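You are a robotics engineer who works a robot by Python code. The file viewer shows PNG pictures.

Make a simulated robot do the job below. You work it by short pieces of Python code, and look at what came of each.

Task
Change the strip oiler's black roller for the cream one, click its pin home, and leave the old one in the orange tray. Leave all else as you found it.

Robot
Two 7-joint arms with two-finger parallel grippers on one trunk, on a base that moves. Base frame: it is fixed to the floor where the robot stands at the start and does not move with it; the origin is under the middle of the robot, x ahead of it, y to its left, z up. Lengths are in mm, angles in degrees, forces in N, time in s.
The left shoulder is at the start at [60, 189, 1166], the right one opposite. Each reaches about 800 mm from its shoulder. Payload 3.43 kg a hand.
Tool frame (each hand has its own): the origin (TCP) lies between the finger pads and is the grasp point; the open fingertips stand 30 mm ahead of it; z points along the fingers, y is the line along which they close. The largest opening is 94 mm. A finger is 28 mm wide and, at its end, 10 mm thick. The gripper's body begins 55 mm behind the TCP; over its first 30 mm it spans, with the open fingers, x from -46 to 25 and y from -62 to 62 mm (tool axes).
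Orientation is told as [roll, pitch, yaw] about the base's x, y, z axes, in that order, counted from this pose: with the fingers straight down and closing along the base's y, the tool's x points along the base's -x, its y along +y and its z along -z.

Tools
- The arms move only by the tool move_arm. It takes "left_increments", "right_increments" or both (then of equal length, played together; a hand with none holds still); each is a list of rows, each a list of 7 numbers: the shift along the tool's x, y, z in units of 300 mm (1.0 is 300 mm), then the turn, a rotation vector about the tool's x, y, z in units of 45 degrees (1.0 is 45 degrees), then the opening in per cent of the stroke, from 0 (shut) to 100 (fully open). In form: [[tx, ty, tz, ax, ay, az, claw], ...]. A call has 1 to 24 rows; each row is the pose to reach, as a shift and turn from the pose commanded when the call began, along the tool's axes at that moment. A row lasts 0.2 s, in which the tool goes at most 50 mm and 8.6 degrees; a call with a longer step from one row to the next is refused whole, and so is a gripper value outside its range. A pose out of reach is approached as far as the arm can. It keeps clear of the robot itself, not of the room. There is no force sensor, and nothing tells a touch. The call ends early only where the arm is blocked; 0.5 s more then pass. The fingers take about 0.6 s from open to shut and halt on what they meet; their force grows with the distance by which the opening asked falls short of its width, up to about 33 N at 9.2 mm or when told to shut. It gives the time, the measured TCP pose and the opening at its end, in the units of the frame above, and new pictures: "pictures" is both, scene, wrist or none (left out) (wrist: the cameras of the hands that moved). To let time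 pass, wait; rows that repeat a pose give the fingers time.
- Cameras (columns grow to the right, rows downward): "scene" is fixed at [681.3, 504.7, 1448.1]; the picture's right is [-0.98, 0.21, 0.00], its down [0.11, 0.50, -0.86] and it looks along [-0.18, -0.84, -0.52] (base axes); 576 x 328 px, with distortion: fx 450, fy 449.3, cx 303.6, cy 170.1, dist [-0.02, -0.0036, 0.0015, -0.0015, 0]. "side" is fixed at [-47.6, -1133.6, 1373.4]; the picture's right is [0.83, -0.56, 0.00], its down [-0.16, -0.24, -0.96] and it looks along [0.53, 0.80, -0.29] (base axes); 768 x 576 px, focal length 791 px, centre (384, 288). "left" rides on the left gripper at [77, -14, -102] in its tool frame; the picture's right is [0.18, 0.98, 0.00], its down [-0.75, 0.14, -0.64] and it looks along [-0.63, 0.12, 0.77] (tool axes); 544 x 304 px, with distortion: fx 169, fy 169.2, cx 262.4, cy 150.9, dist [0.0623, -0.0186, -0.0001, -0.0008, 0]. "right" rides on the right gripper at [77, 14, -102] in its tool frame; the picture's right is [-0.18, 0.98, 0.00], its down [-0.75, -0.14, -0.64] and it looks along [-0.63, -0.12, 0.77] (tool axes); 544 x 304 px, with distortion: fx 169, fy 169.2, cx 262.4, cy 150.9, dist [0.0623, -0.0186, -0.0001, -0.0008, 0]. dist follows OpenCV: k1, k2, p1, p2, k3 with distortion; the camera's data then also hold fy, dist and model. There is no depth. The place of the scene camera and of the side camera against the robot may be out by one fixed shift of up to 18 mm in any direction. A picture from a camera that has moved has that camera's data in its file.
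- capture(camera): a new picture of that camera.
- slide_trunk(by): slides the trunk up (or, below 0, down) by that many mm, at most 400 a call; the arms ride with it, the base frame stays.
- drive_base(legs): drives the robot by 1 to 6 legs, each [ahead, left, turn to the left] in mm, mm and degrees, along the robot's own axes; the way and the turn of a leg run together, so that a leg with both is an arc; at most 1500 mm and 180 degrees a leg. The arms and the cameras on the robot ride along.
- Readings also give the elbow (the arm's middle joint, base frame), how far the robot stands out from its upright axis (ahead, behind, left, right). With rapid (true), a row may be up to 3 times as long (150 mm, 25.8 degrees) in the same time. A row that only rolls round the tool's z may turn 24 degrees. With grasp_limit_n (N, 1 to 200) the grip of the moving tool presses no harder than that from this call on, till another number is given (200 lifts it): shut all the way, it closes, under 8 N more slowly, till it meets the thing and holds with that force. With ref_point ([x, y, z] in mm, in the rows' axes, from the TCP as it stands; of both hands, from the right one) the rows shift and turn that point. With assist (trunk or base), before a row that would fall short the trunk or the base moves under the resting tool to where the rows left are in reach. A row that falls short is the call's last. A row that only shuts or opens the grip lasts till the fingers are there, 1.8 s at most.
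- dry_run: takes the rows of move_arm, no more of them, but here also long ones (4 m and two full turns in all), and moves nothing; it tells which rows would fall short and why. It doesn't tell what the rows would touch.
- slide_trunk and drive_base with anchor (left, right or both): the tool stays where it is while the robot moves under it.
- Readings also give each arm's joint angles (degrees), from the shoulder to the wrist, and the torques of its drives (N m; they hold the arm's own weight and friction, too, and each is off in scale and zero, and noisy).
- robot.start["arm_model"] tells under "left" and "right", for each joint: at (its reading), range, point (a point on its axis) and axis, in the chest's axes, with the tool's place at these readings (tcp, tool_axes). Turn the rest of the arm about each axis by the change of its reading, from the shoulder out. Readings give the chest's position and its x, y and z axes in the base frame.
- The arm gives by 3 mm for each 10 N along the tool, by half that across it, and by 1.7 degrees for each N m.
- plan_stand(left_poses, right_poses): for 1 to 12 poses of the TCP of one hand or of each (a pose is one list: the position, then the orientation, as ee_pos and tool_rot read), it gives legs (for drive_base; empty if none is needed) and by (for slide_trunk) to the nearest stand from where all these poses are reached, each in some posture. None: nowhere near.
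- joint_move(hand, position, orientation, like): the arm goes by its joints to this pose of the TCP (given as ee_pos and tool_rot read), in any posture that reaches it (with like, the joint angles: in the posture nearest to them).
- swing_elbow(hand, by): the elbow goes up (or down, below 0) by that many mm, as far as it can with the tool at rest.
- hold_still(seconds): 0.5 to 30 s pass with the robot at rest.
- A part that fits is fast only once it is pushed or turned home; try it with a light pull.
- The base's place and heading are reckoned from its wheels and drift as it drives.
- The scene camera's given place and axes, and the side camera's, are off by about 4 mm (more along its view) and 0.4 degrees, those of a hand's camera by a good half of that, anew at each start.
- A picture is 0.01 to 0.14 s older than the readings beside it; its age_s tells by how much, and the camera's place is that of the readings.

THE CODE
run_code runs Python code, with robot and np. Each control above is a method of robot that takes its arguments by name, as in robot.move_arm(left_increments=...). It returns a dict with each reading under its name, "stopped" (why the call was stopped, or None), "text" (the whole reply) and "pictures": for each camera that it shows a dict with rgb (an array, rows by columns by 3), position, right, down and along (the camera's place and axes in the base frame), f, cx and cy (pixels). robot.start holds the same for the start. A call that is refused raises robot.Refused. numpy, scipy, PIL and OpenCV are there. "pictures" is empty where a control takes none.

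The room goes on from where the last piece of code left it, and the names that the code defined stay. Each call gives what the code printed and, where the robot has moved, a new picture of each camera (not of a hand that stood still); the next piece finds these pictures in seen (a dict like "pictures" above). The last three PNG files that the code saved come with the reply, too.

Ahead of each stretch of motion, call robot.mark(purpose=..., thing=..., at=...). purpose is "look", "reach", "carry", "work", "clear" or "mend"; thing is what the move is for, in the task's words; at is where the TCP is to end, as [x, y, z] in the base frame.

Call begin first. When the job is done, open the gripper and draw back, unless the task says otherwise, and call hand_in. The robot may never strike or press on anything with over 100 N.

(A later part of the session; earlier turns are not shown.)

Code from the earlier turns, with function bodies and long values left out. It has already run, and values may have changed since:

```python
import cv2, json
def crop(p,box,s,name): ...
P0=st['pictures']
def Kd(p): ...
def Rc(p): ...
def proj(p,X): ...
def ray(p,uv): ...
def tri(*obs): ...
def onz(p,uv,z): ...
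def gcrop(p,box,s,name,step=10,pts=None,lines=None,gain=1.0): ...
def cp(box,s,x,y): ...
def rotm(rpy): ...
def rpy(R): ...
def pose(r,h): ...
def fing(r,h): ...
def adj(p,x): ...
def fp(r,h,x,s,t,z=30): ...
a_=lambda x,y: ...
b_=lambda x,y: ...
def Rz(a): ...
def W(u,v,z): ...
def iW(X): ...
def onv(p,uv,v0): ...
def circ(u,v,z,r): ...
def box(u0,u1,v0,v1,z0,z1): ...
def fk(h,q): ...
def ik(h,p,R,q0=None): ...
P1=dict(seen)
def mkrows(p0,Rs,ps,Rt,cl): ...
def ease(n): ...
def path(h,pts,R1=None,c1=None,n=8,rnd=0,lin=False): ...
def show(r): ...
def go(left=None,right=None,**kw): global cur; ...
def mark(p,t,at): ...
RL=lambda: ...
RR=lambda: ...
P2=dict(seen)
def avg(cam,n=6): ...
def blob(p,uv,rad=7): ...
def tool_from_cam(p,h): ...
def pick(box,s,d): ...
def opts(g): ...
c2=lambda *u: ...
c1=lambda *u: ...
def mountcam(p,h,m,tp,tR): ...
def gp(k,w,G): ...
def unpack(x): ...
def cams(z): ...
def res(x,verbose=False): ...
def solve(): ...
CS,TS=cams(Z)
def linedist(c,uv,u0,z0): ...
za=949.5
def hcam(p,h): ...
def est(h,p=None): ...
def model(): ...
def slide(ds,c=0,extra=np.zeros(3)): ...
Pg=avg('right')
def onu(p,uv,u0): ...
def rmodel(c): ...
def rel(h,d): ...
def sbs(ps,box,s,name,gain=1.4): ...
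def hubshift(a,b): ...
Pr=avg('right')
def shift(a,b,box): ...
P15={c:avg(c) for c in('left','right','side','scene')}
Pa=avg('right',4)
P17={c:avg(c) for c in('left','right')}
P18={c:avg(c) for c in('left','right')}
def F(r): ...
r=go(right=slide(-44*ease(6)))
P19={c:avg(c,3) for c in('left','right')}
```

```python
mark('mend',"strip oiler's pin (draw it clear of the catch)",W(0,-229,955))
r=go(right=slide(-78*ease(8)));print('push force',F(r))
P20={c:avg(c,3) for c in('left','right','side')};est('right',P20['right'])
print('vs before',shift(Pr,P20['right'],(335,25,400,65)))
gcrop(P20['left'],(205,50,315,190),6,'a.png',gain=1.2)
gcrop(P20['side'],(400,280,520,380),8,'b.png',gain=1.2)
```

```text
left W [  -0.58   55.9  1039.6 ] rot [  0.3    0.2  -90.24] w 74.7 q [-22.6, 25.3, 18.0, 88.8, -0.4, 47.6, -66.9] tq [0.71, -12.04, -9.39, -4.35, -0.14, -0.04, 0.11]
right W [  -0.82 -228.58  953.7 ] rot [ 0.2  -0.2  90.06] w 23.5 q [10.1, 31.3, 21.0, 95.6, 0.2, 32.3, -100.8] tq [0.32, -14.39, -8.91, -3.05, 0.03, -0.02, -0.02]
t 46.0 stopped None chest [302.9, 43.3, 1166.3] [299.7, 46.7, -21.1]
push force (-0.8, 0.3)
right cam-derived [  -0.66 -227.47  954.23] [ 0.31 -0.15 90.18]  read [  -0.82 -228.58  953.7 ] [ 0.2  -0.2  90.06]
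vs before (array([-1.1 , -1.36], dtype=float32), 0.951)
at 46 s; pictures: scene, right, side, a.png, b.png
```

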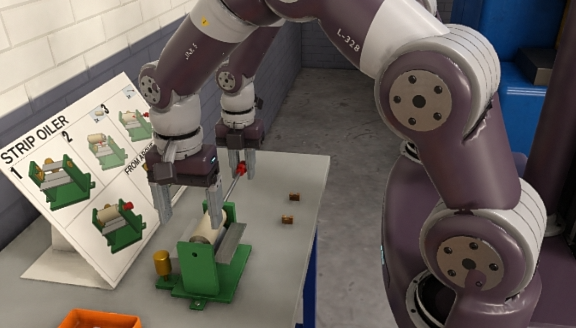

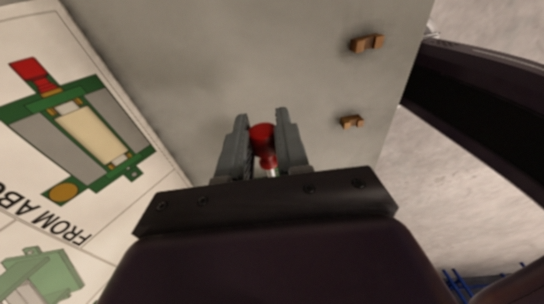

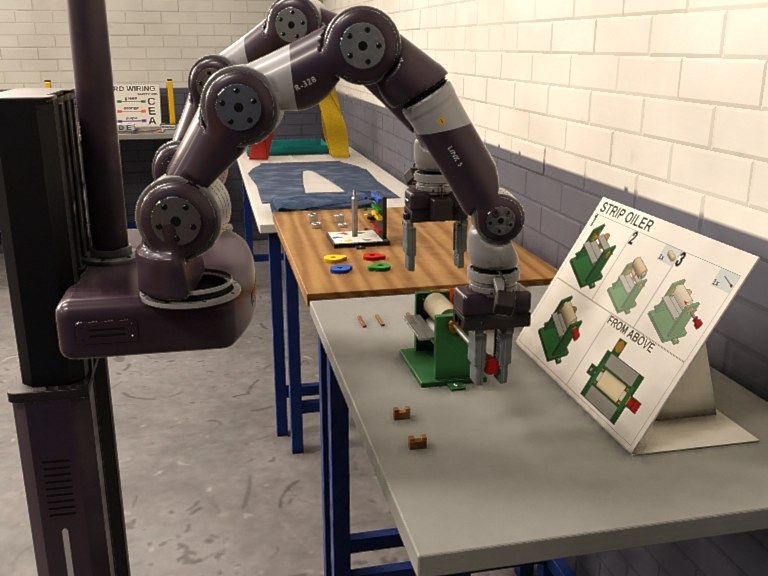

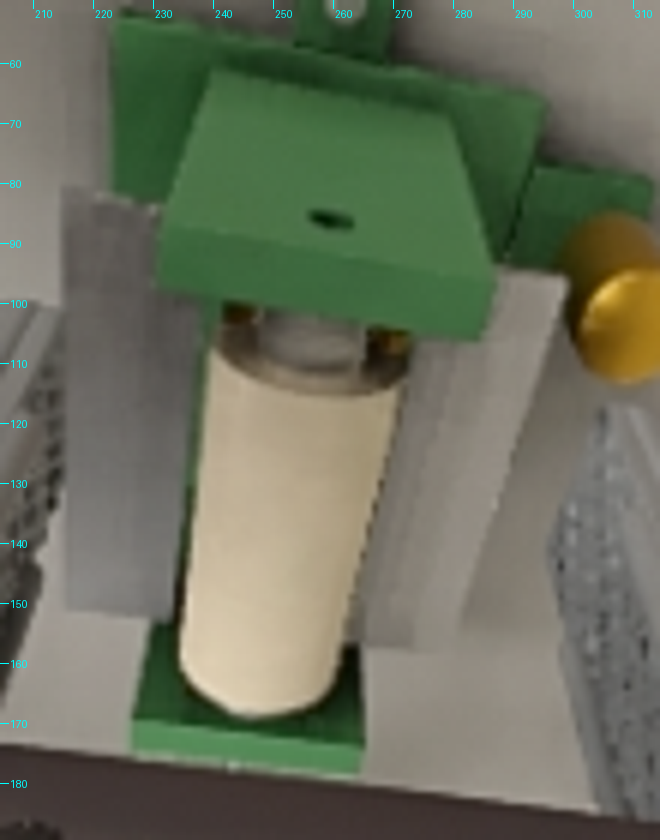

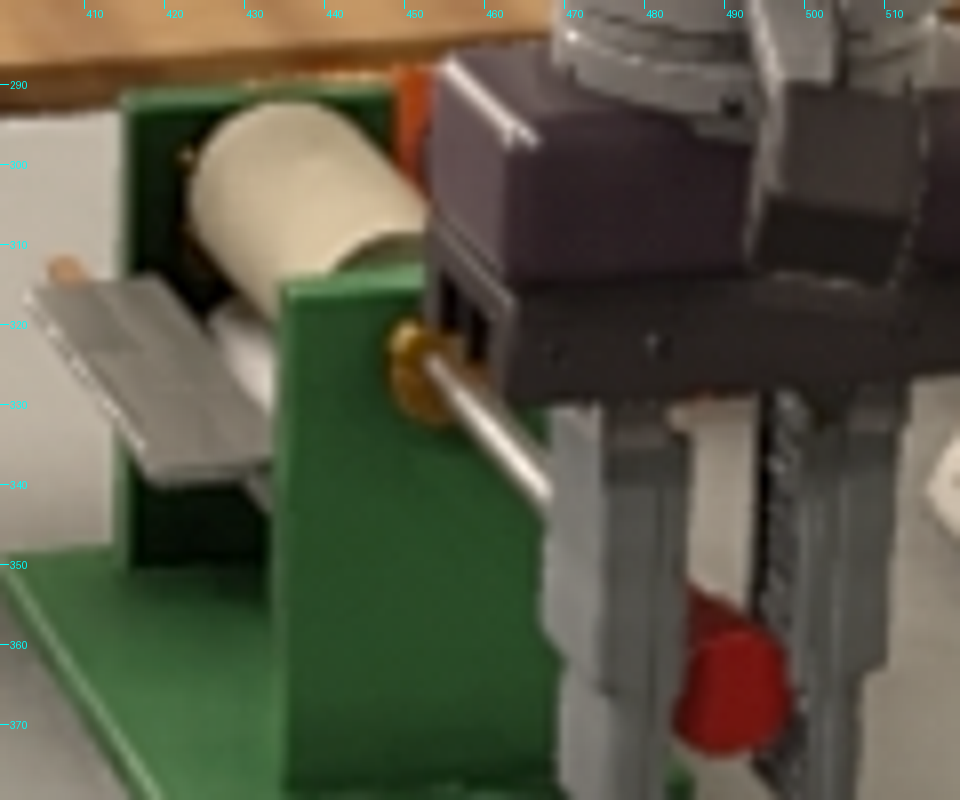

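```python
import io,contextlib
def quiet(**k):
    with contextlib.redirect_stdout(io.StringIO()): return go(**k)
def outmm():
    p=avg('right',3)
    f=lambda p:cv2.cvtColor(p['rgb'],cv2.COLOR_RGB2GRAY).astype(np.float32)
    A,B=f(Pg),f(p);k=8
    t=cv2.resize(A[90:110,251:275],None,fx=k,fy=k,interpolation=cv2.INTER_CUBIC);b=cv2.resize(B[86:124,247:279],None,fx=k,fy=k,interpolation=cv2.INTER_CUBIC)
    m=cv2.matchTemplate(b,t,cv2.TM_CCOEFF_NORMED);i=np.unravel_index(m.argmax(),m.shape);return round((i[0]/k-4)*1.33,2)
mark('work',"strip oiler's pin (through the cream roller, click it home)",W(0,-98,955))
r=quiet(right=slide([2.5,6,11,20,34,50,67,83,96,106,113,118,122],extra=np.array([0.3,0,0.4])));c=-131+122
print(c,F(r),iW(pose(r,'right')[0]),outmm())
prof=[]
while c<10 and F(r)[0]<30:
    d=3 if c<-5 else 2
    r=quiet(right=slide([d]));c+=d;o_=outmm();prof.append((c,F(r),o_));print(c,F(r),iW(pose(r,'right')[0]),'out',o_,r['time'])
P21={k:avg(k,4) for k in('left','right')}
sbs([Pg,P21['right']],(220,90,310,190),7,'a.png',gain=1.3)
sbs([P15['left'],P21['left']],(225,70,295,120),10,'b.png',gain=1.2)
```

```text
-9 (8.2, 7.5) [  -0.74 -110.03  955.6 ] 10.47
-6 (9.2, 7.8) [   0.33 -106.63  955.  ] out 7.32 49.6
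-3 (8.3, 8.3) [  -0.32 -103.77  955.2 ] out 3.99 50.2
-1 (8.3, 8.6) [   0.06 -101.39  955.7 ] out 2.0 50.7
1 (8.1, 7.5) [  0.35 -99.89 953.1 ] out 0.83 51.1
3 (12.6, 11.4) [  0.27 -99.38 953.3 ] out 0.33 51.6
5 (21.9, 22.4) [  0.27 -99.38 953.4 ] out 0.33 52.1
7 (30.4, 27.3) [  0.79 -98.22 953.5 ] out 0.17 52.6
at 53 s; pictures: scene, right, side, a.png, b.png
```

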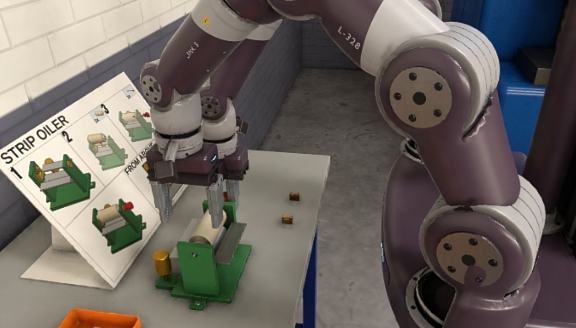

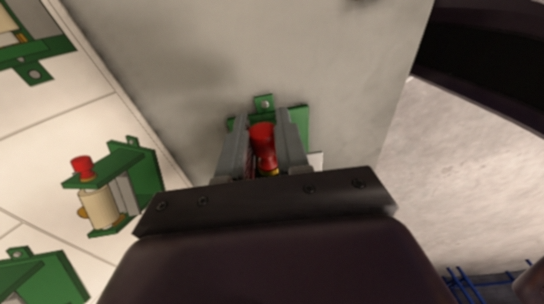

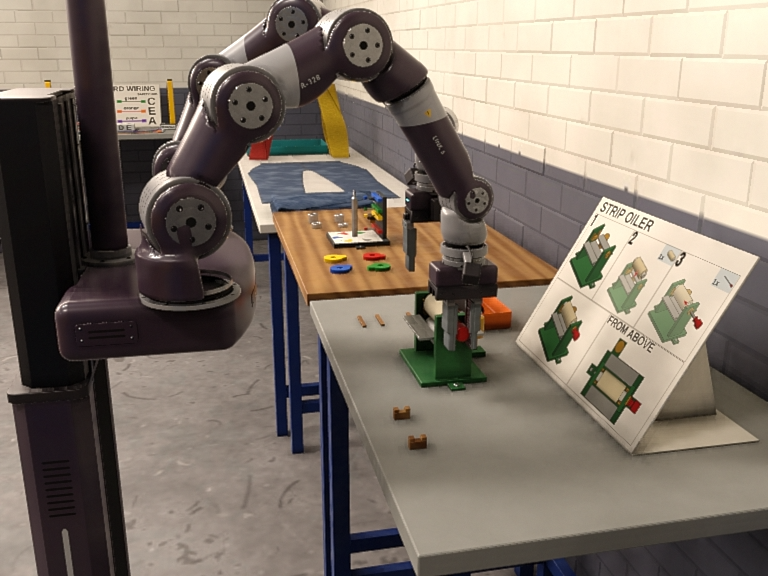

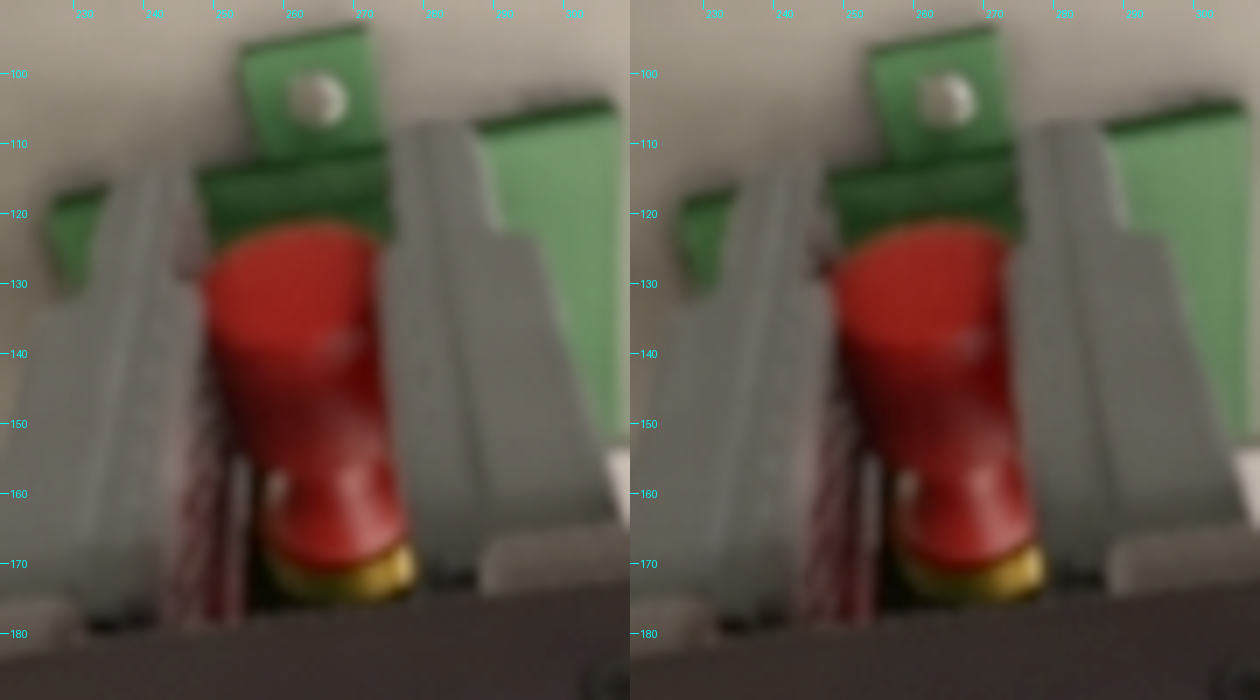

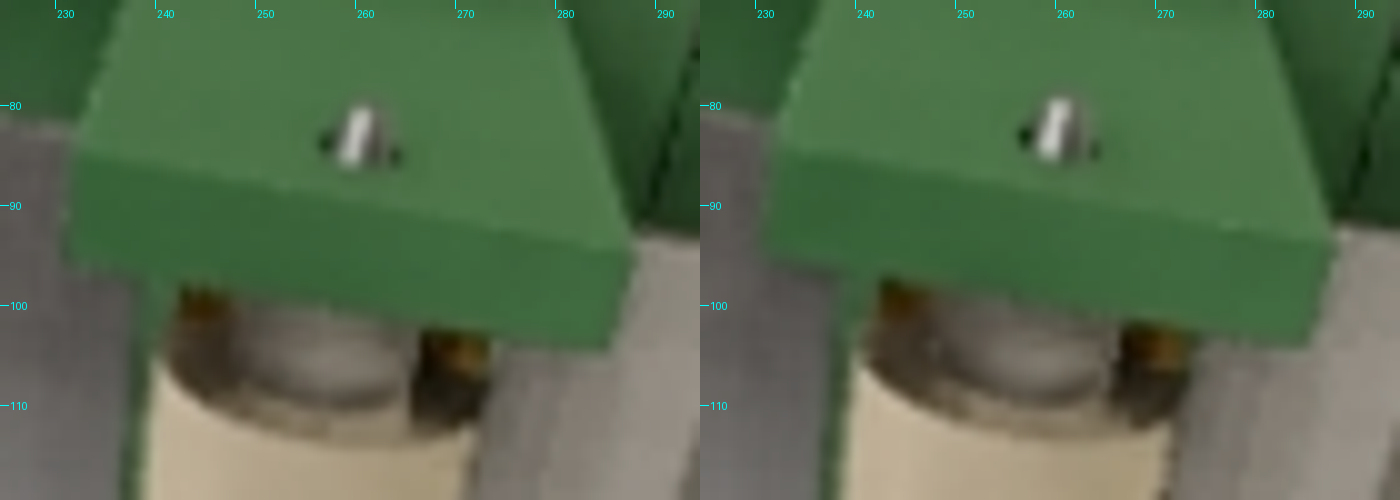

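```python
mark('work',"strip oiler's pin (light pull to check)",W(0,-99,955))
r=quiet(right=slide([-3,-6,-8.5,-10]));print(F(r),iW(pose(r,'right')[0]),'out',outmm())
P22={k:avg(k,4) for k in('left','right')}
sbs([Pg,P22['right']],(220,90,310,190),7,'a.png',gain=1.3)
sbs([P21['left'],P22['left']],(225,70,295,120),10,'b.png',gain=1.2)
```

```text
(-3.0, -1.6) [  0.92 -98.28 953.7 ] out 0.0
at 54 s; pictures: scene, left, side, a.png, b.png
```

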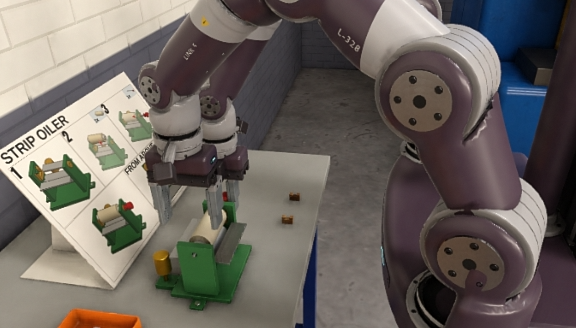

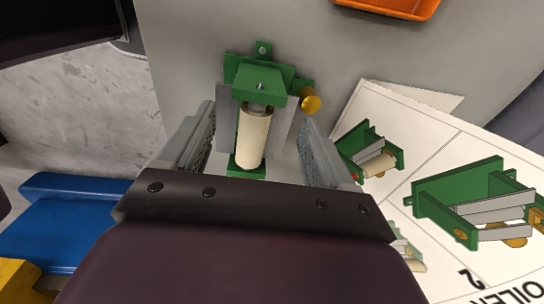

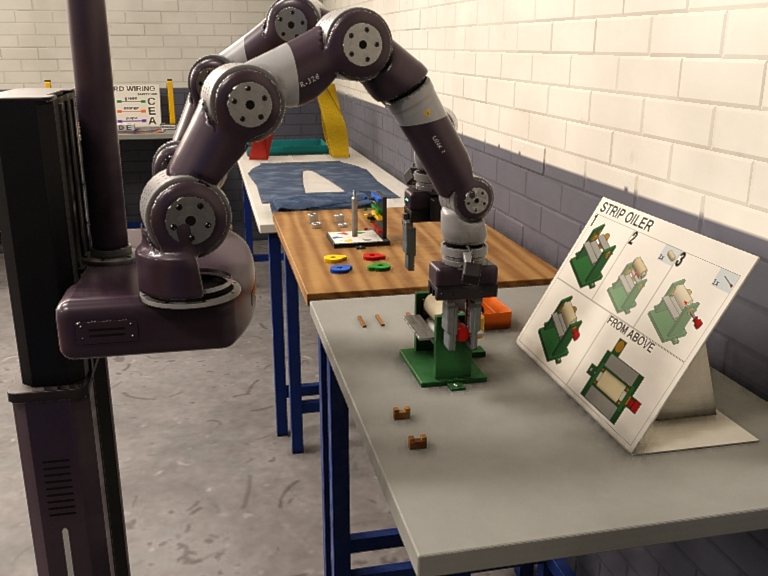

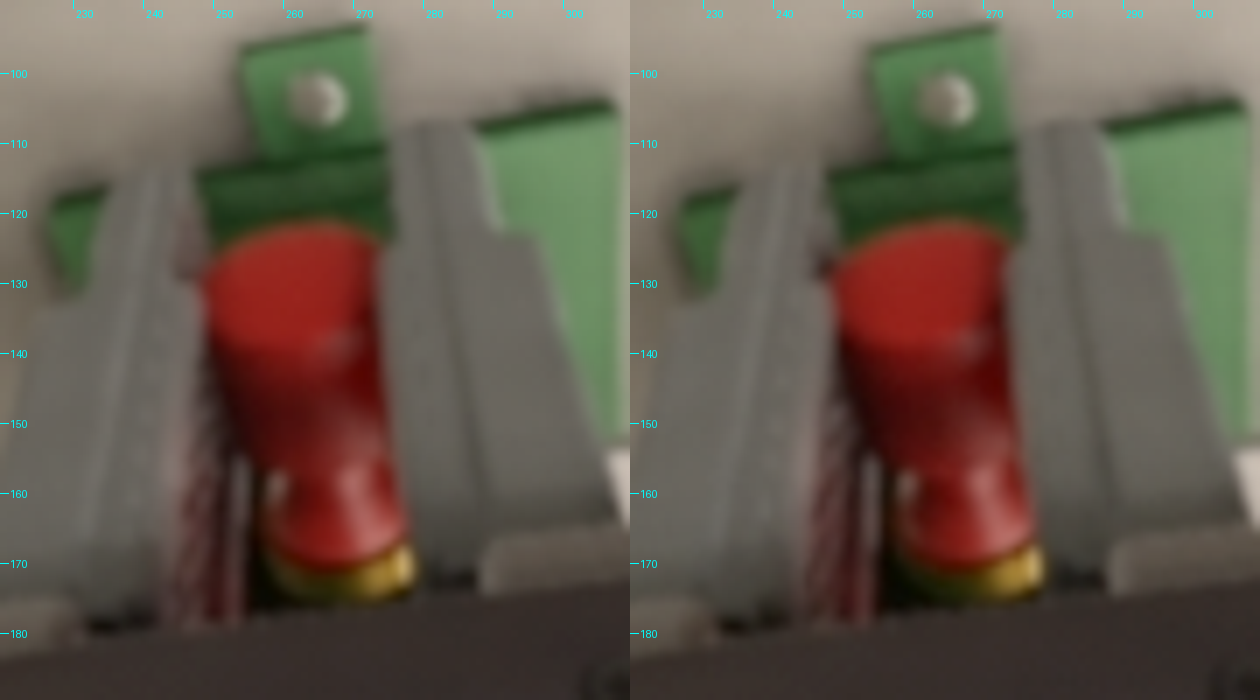

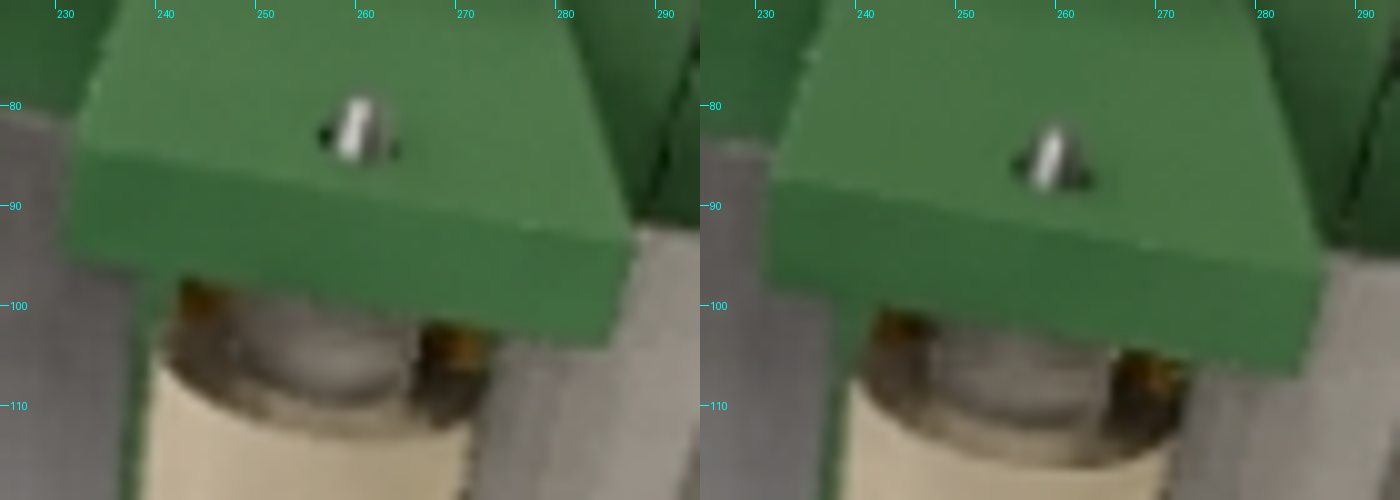

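```python
tr=W(-45,-135,1065);tl=W(-55,135,1075)
mark('clear',"strip oiler's pin",tr)
r=quiet(right=[slide([1.5],c=30)[0],slide([2],c=60)[0]])
n=8
rr=path('right',[rel('right',[0,0,60]),tr],None,100,n=n,rnd=25)
l=path('left',[tl],None,100,n=n)
r=go(l,rr)
PE={k:avg(k,4) for k in('left','right','side','scene')}
sbs([P0['side'],PE['side']],(410,280,500,350),8,'a.png',gain=1.2)
sbs([P0['scene'],PE['scene']],(170,185,250,270),9,'b.png',gain=1.2)
print('knob vs start: side',shift(P0['side'],PE['side'],(446,316,473,345)),'scene',shift(P0['scene'],PE['scene'],(214,187,236,203)))
print('tray',shift(P0['scene'],PE['scene'],(50,300,150,327)),'card',shift(P0['side'],PE['side'],(560,300,720,450)))
gcrop(PE['left'],(180,0,544,200),4,'c.png',step=0)
```

```text
left W [ -57.06  134.53 1076.3 ] rot [  0.4    0.3  -90.44] w 93.0 q [-14.7, 7.9, 20.5, 105.7, -0.6, 45.5, -74.8] tq [0.33, -9.19, -7.94, -4.38, -0.19, -0.13, 0.14]
right W [ -44.89 -137.79 1062.3 ] rot [-0.1  -0.3  89.96] w 91.7 q [-3.1, 11.7, 17.8, 107.3, 0.4, 43.0, -87.7] tq [-0.37, -9.95, -8.63, -4.06, -0.1, 0.1, 0.04]
t 56.8 stopped None chest [302.8, 44.6, 1164.5] [299.7, 46.7, -21.1]
Traceback (most recent call last):
  File "code39", line 12, in <module>
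    print('knob vs start: side',shift(P0['side'],PE['side'],(446,316,473,345)),'scene',shift(P0['scene'],PE['scene'],(214,187,236,203)))
                                                                                       ~~~~~^^^^^^^^^^^^^^^^^^^^^^^^^^^^^^^^^^^^^^^^^^^
  File "code28", line 7, in shift
    cc,w=cv2.findTransformECC(A[sl],B[sl],w,cv2.MOTION_TRANSLATION,(3,100,1e-6),None,3);return w[:,2].round(2),round(cc,3)
         ~~~~~~~~~~~~~~~~~~~~^^^^^^^^^^^^^^^^^^^^^^^^^^^^^^^^^^^^^^^^^^^^^^^^^^^^^^^^^^
cv2.error: OpenCV(4.12.0) /io/opencv/modules/video/src/ecc.cpp:589: error: (-7:Iterations do not converge) The algorithm stopped before its convergence. The correlation is going to be minimized. Images may be uncorrelated or non-overlapped in function 'findTransformECC'
at 57 s; pictures: scene, right, left, side, a.png, b.png
```

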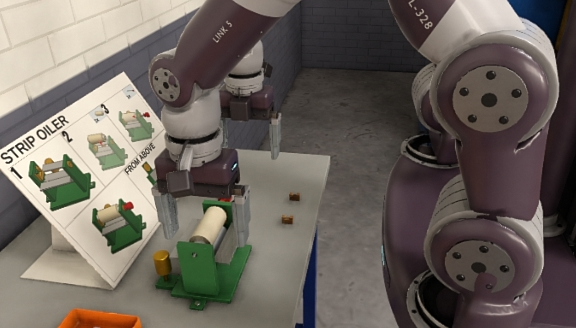

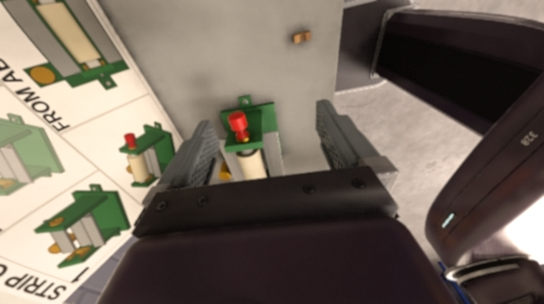

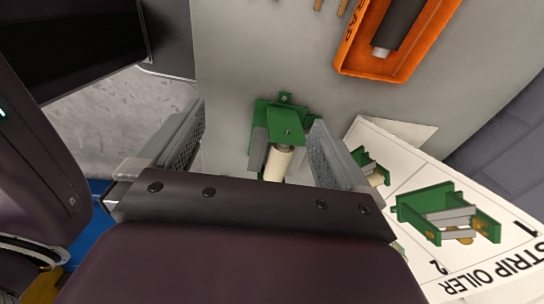

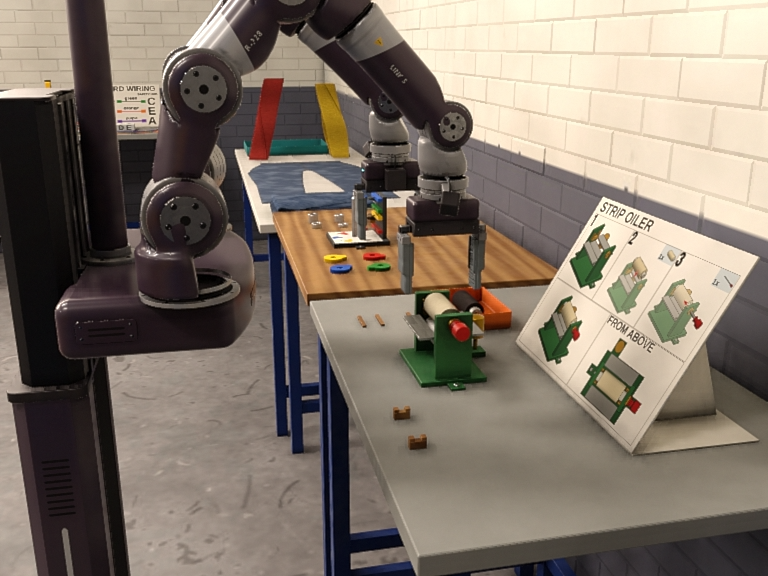

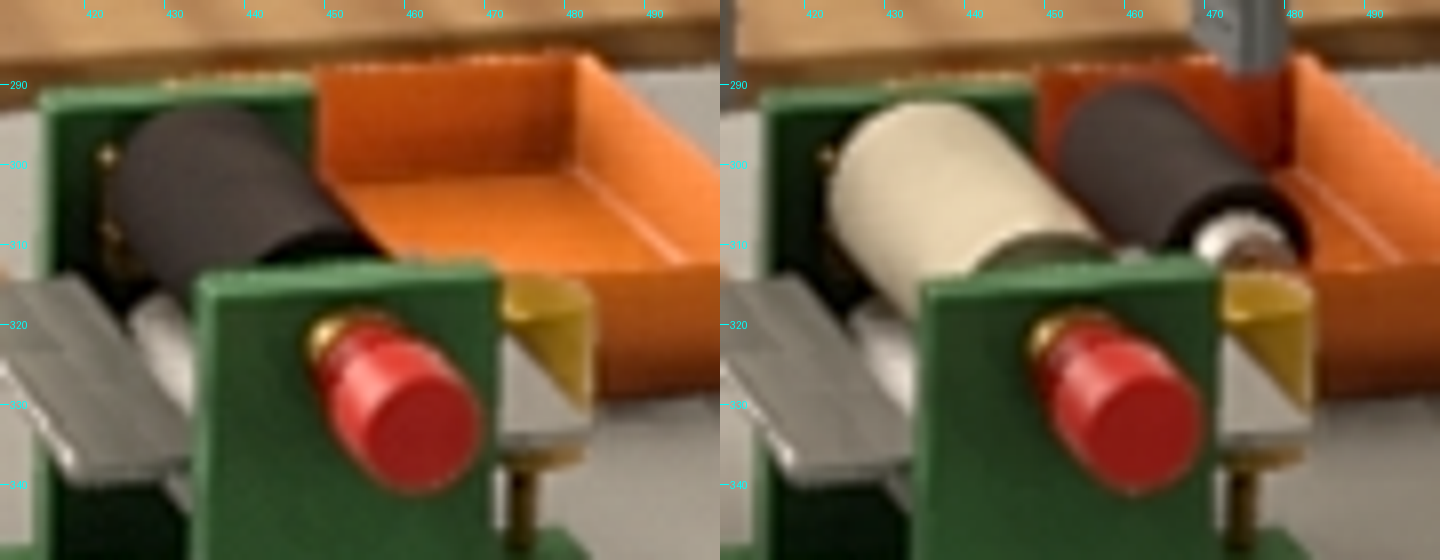

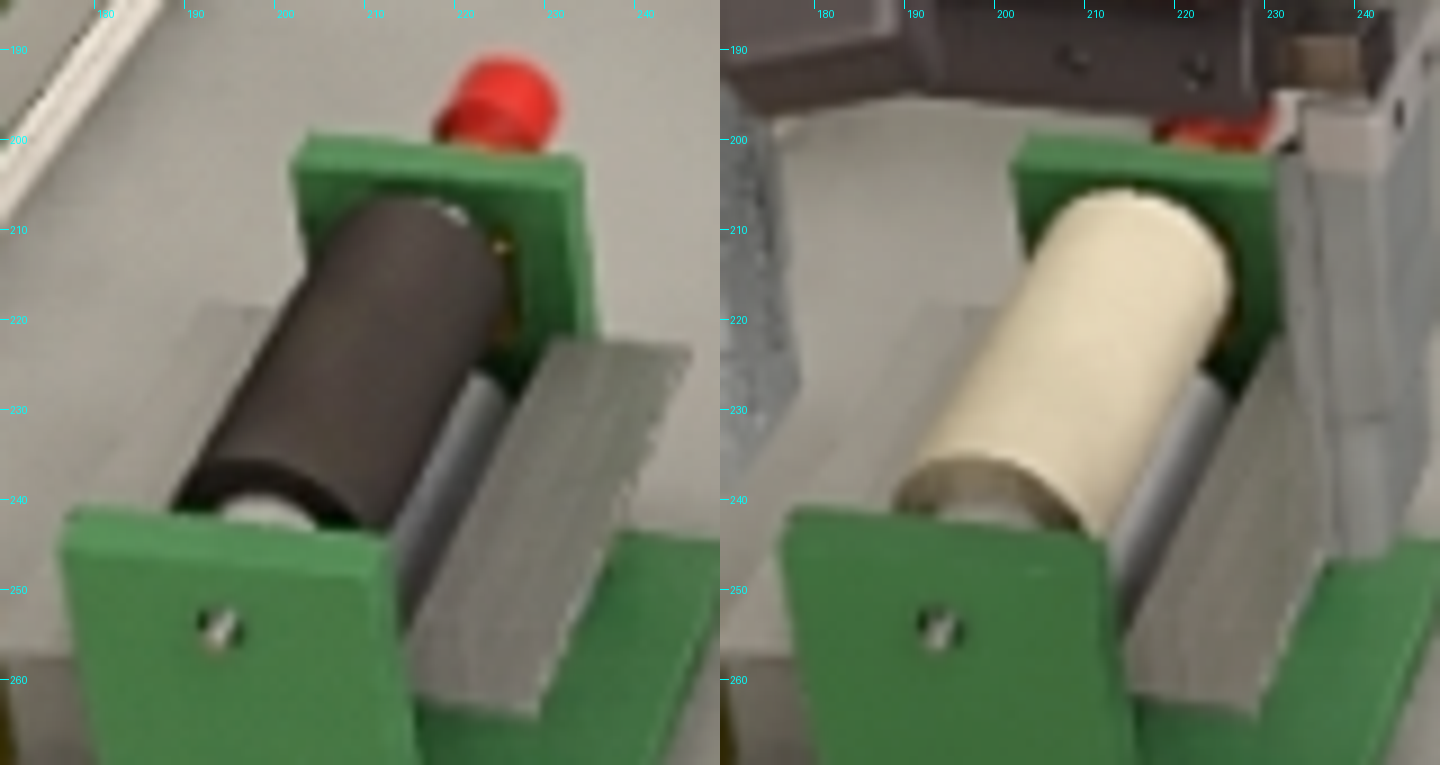

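```python
for n,c,b in[('knob','side',(446,316,473,345)),('tray','scene',(50,300,150,327)),('card','side',(560,300,720,450)),('pin rests','side',(385,400,435,455))]:
    print(n,shift(P0[c],PE[c],b))
```

```text
knob (array([ 0.33, -0.1 ], dtype=float32), 0.971)
tray (array([-0.41,  0.97], dtype=float32), 0.951)
card (array([0.1 , 0.02], dtype=float32), 0.949)
pin rests (array([-0.19,  0.09], dtype=float32), 0.929)
at 57 s; pictures: none, as the robot has not moved
```

```python
def red(p):
    a=p['rgb'][315:346,446:472].astype(float);m=np.clip(((a[...,0]-a[...,1])/(a[...,0]+a[...,1]+1)-0.0)/0.25,0,1);m[:9]=0
    yy,xx=np.mgrid[315:346,446:472];return np.array([(m*xx).sum(),(m*yy).sum()])/m.sum(),m.sum()
print(red(P0['side']),red(P1['side']),red(P2['side']),red(PE['side']))
print('px per mm of pull',proj(CS[5],W(0,-108,za))-proj(CS[5],W(0,-107,za)))
sbs([P2['side'],PE['side']],(440,310,480,350),16,'a.png',gain=1.2)
sbs([P0['scene'],PE['scene']],(45,295,155,328),6,'b.png',gain=1.0)
```

```text
(array([459.53, 331.59]), np.float64(317.44006094784845)) (array([459.65, 331.55]), np.float64(314.53857096561285)) (array([459.82, 331.55]), np.float64(321.23055814679543)) (array([459.84, 331.51]), np.float64(324.1761577281006))
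px per mm of pull [[0.2  0.23]]
at 57 s; pictures: a.png, b.png
```

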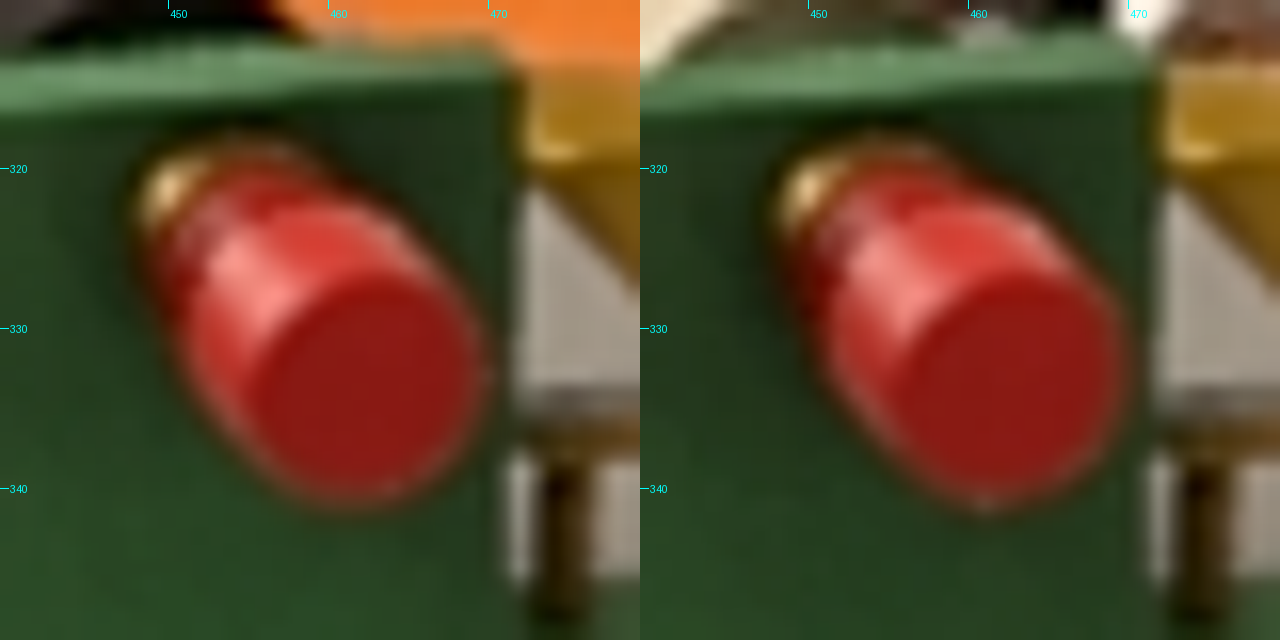

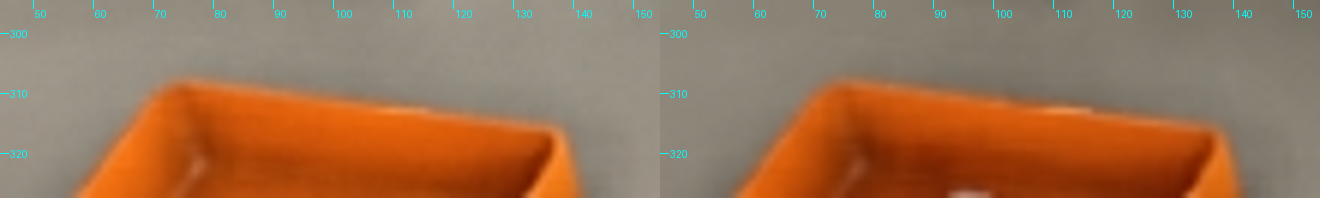

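Request:
hand_in()

```text
Handed in.
```

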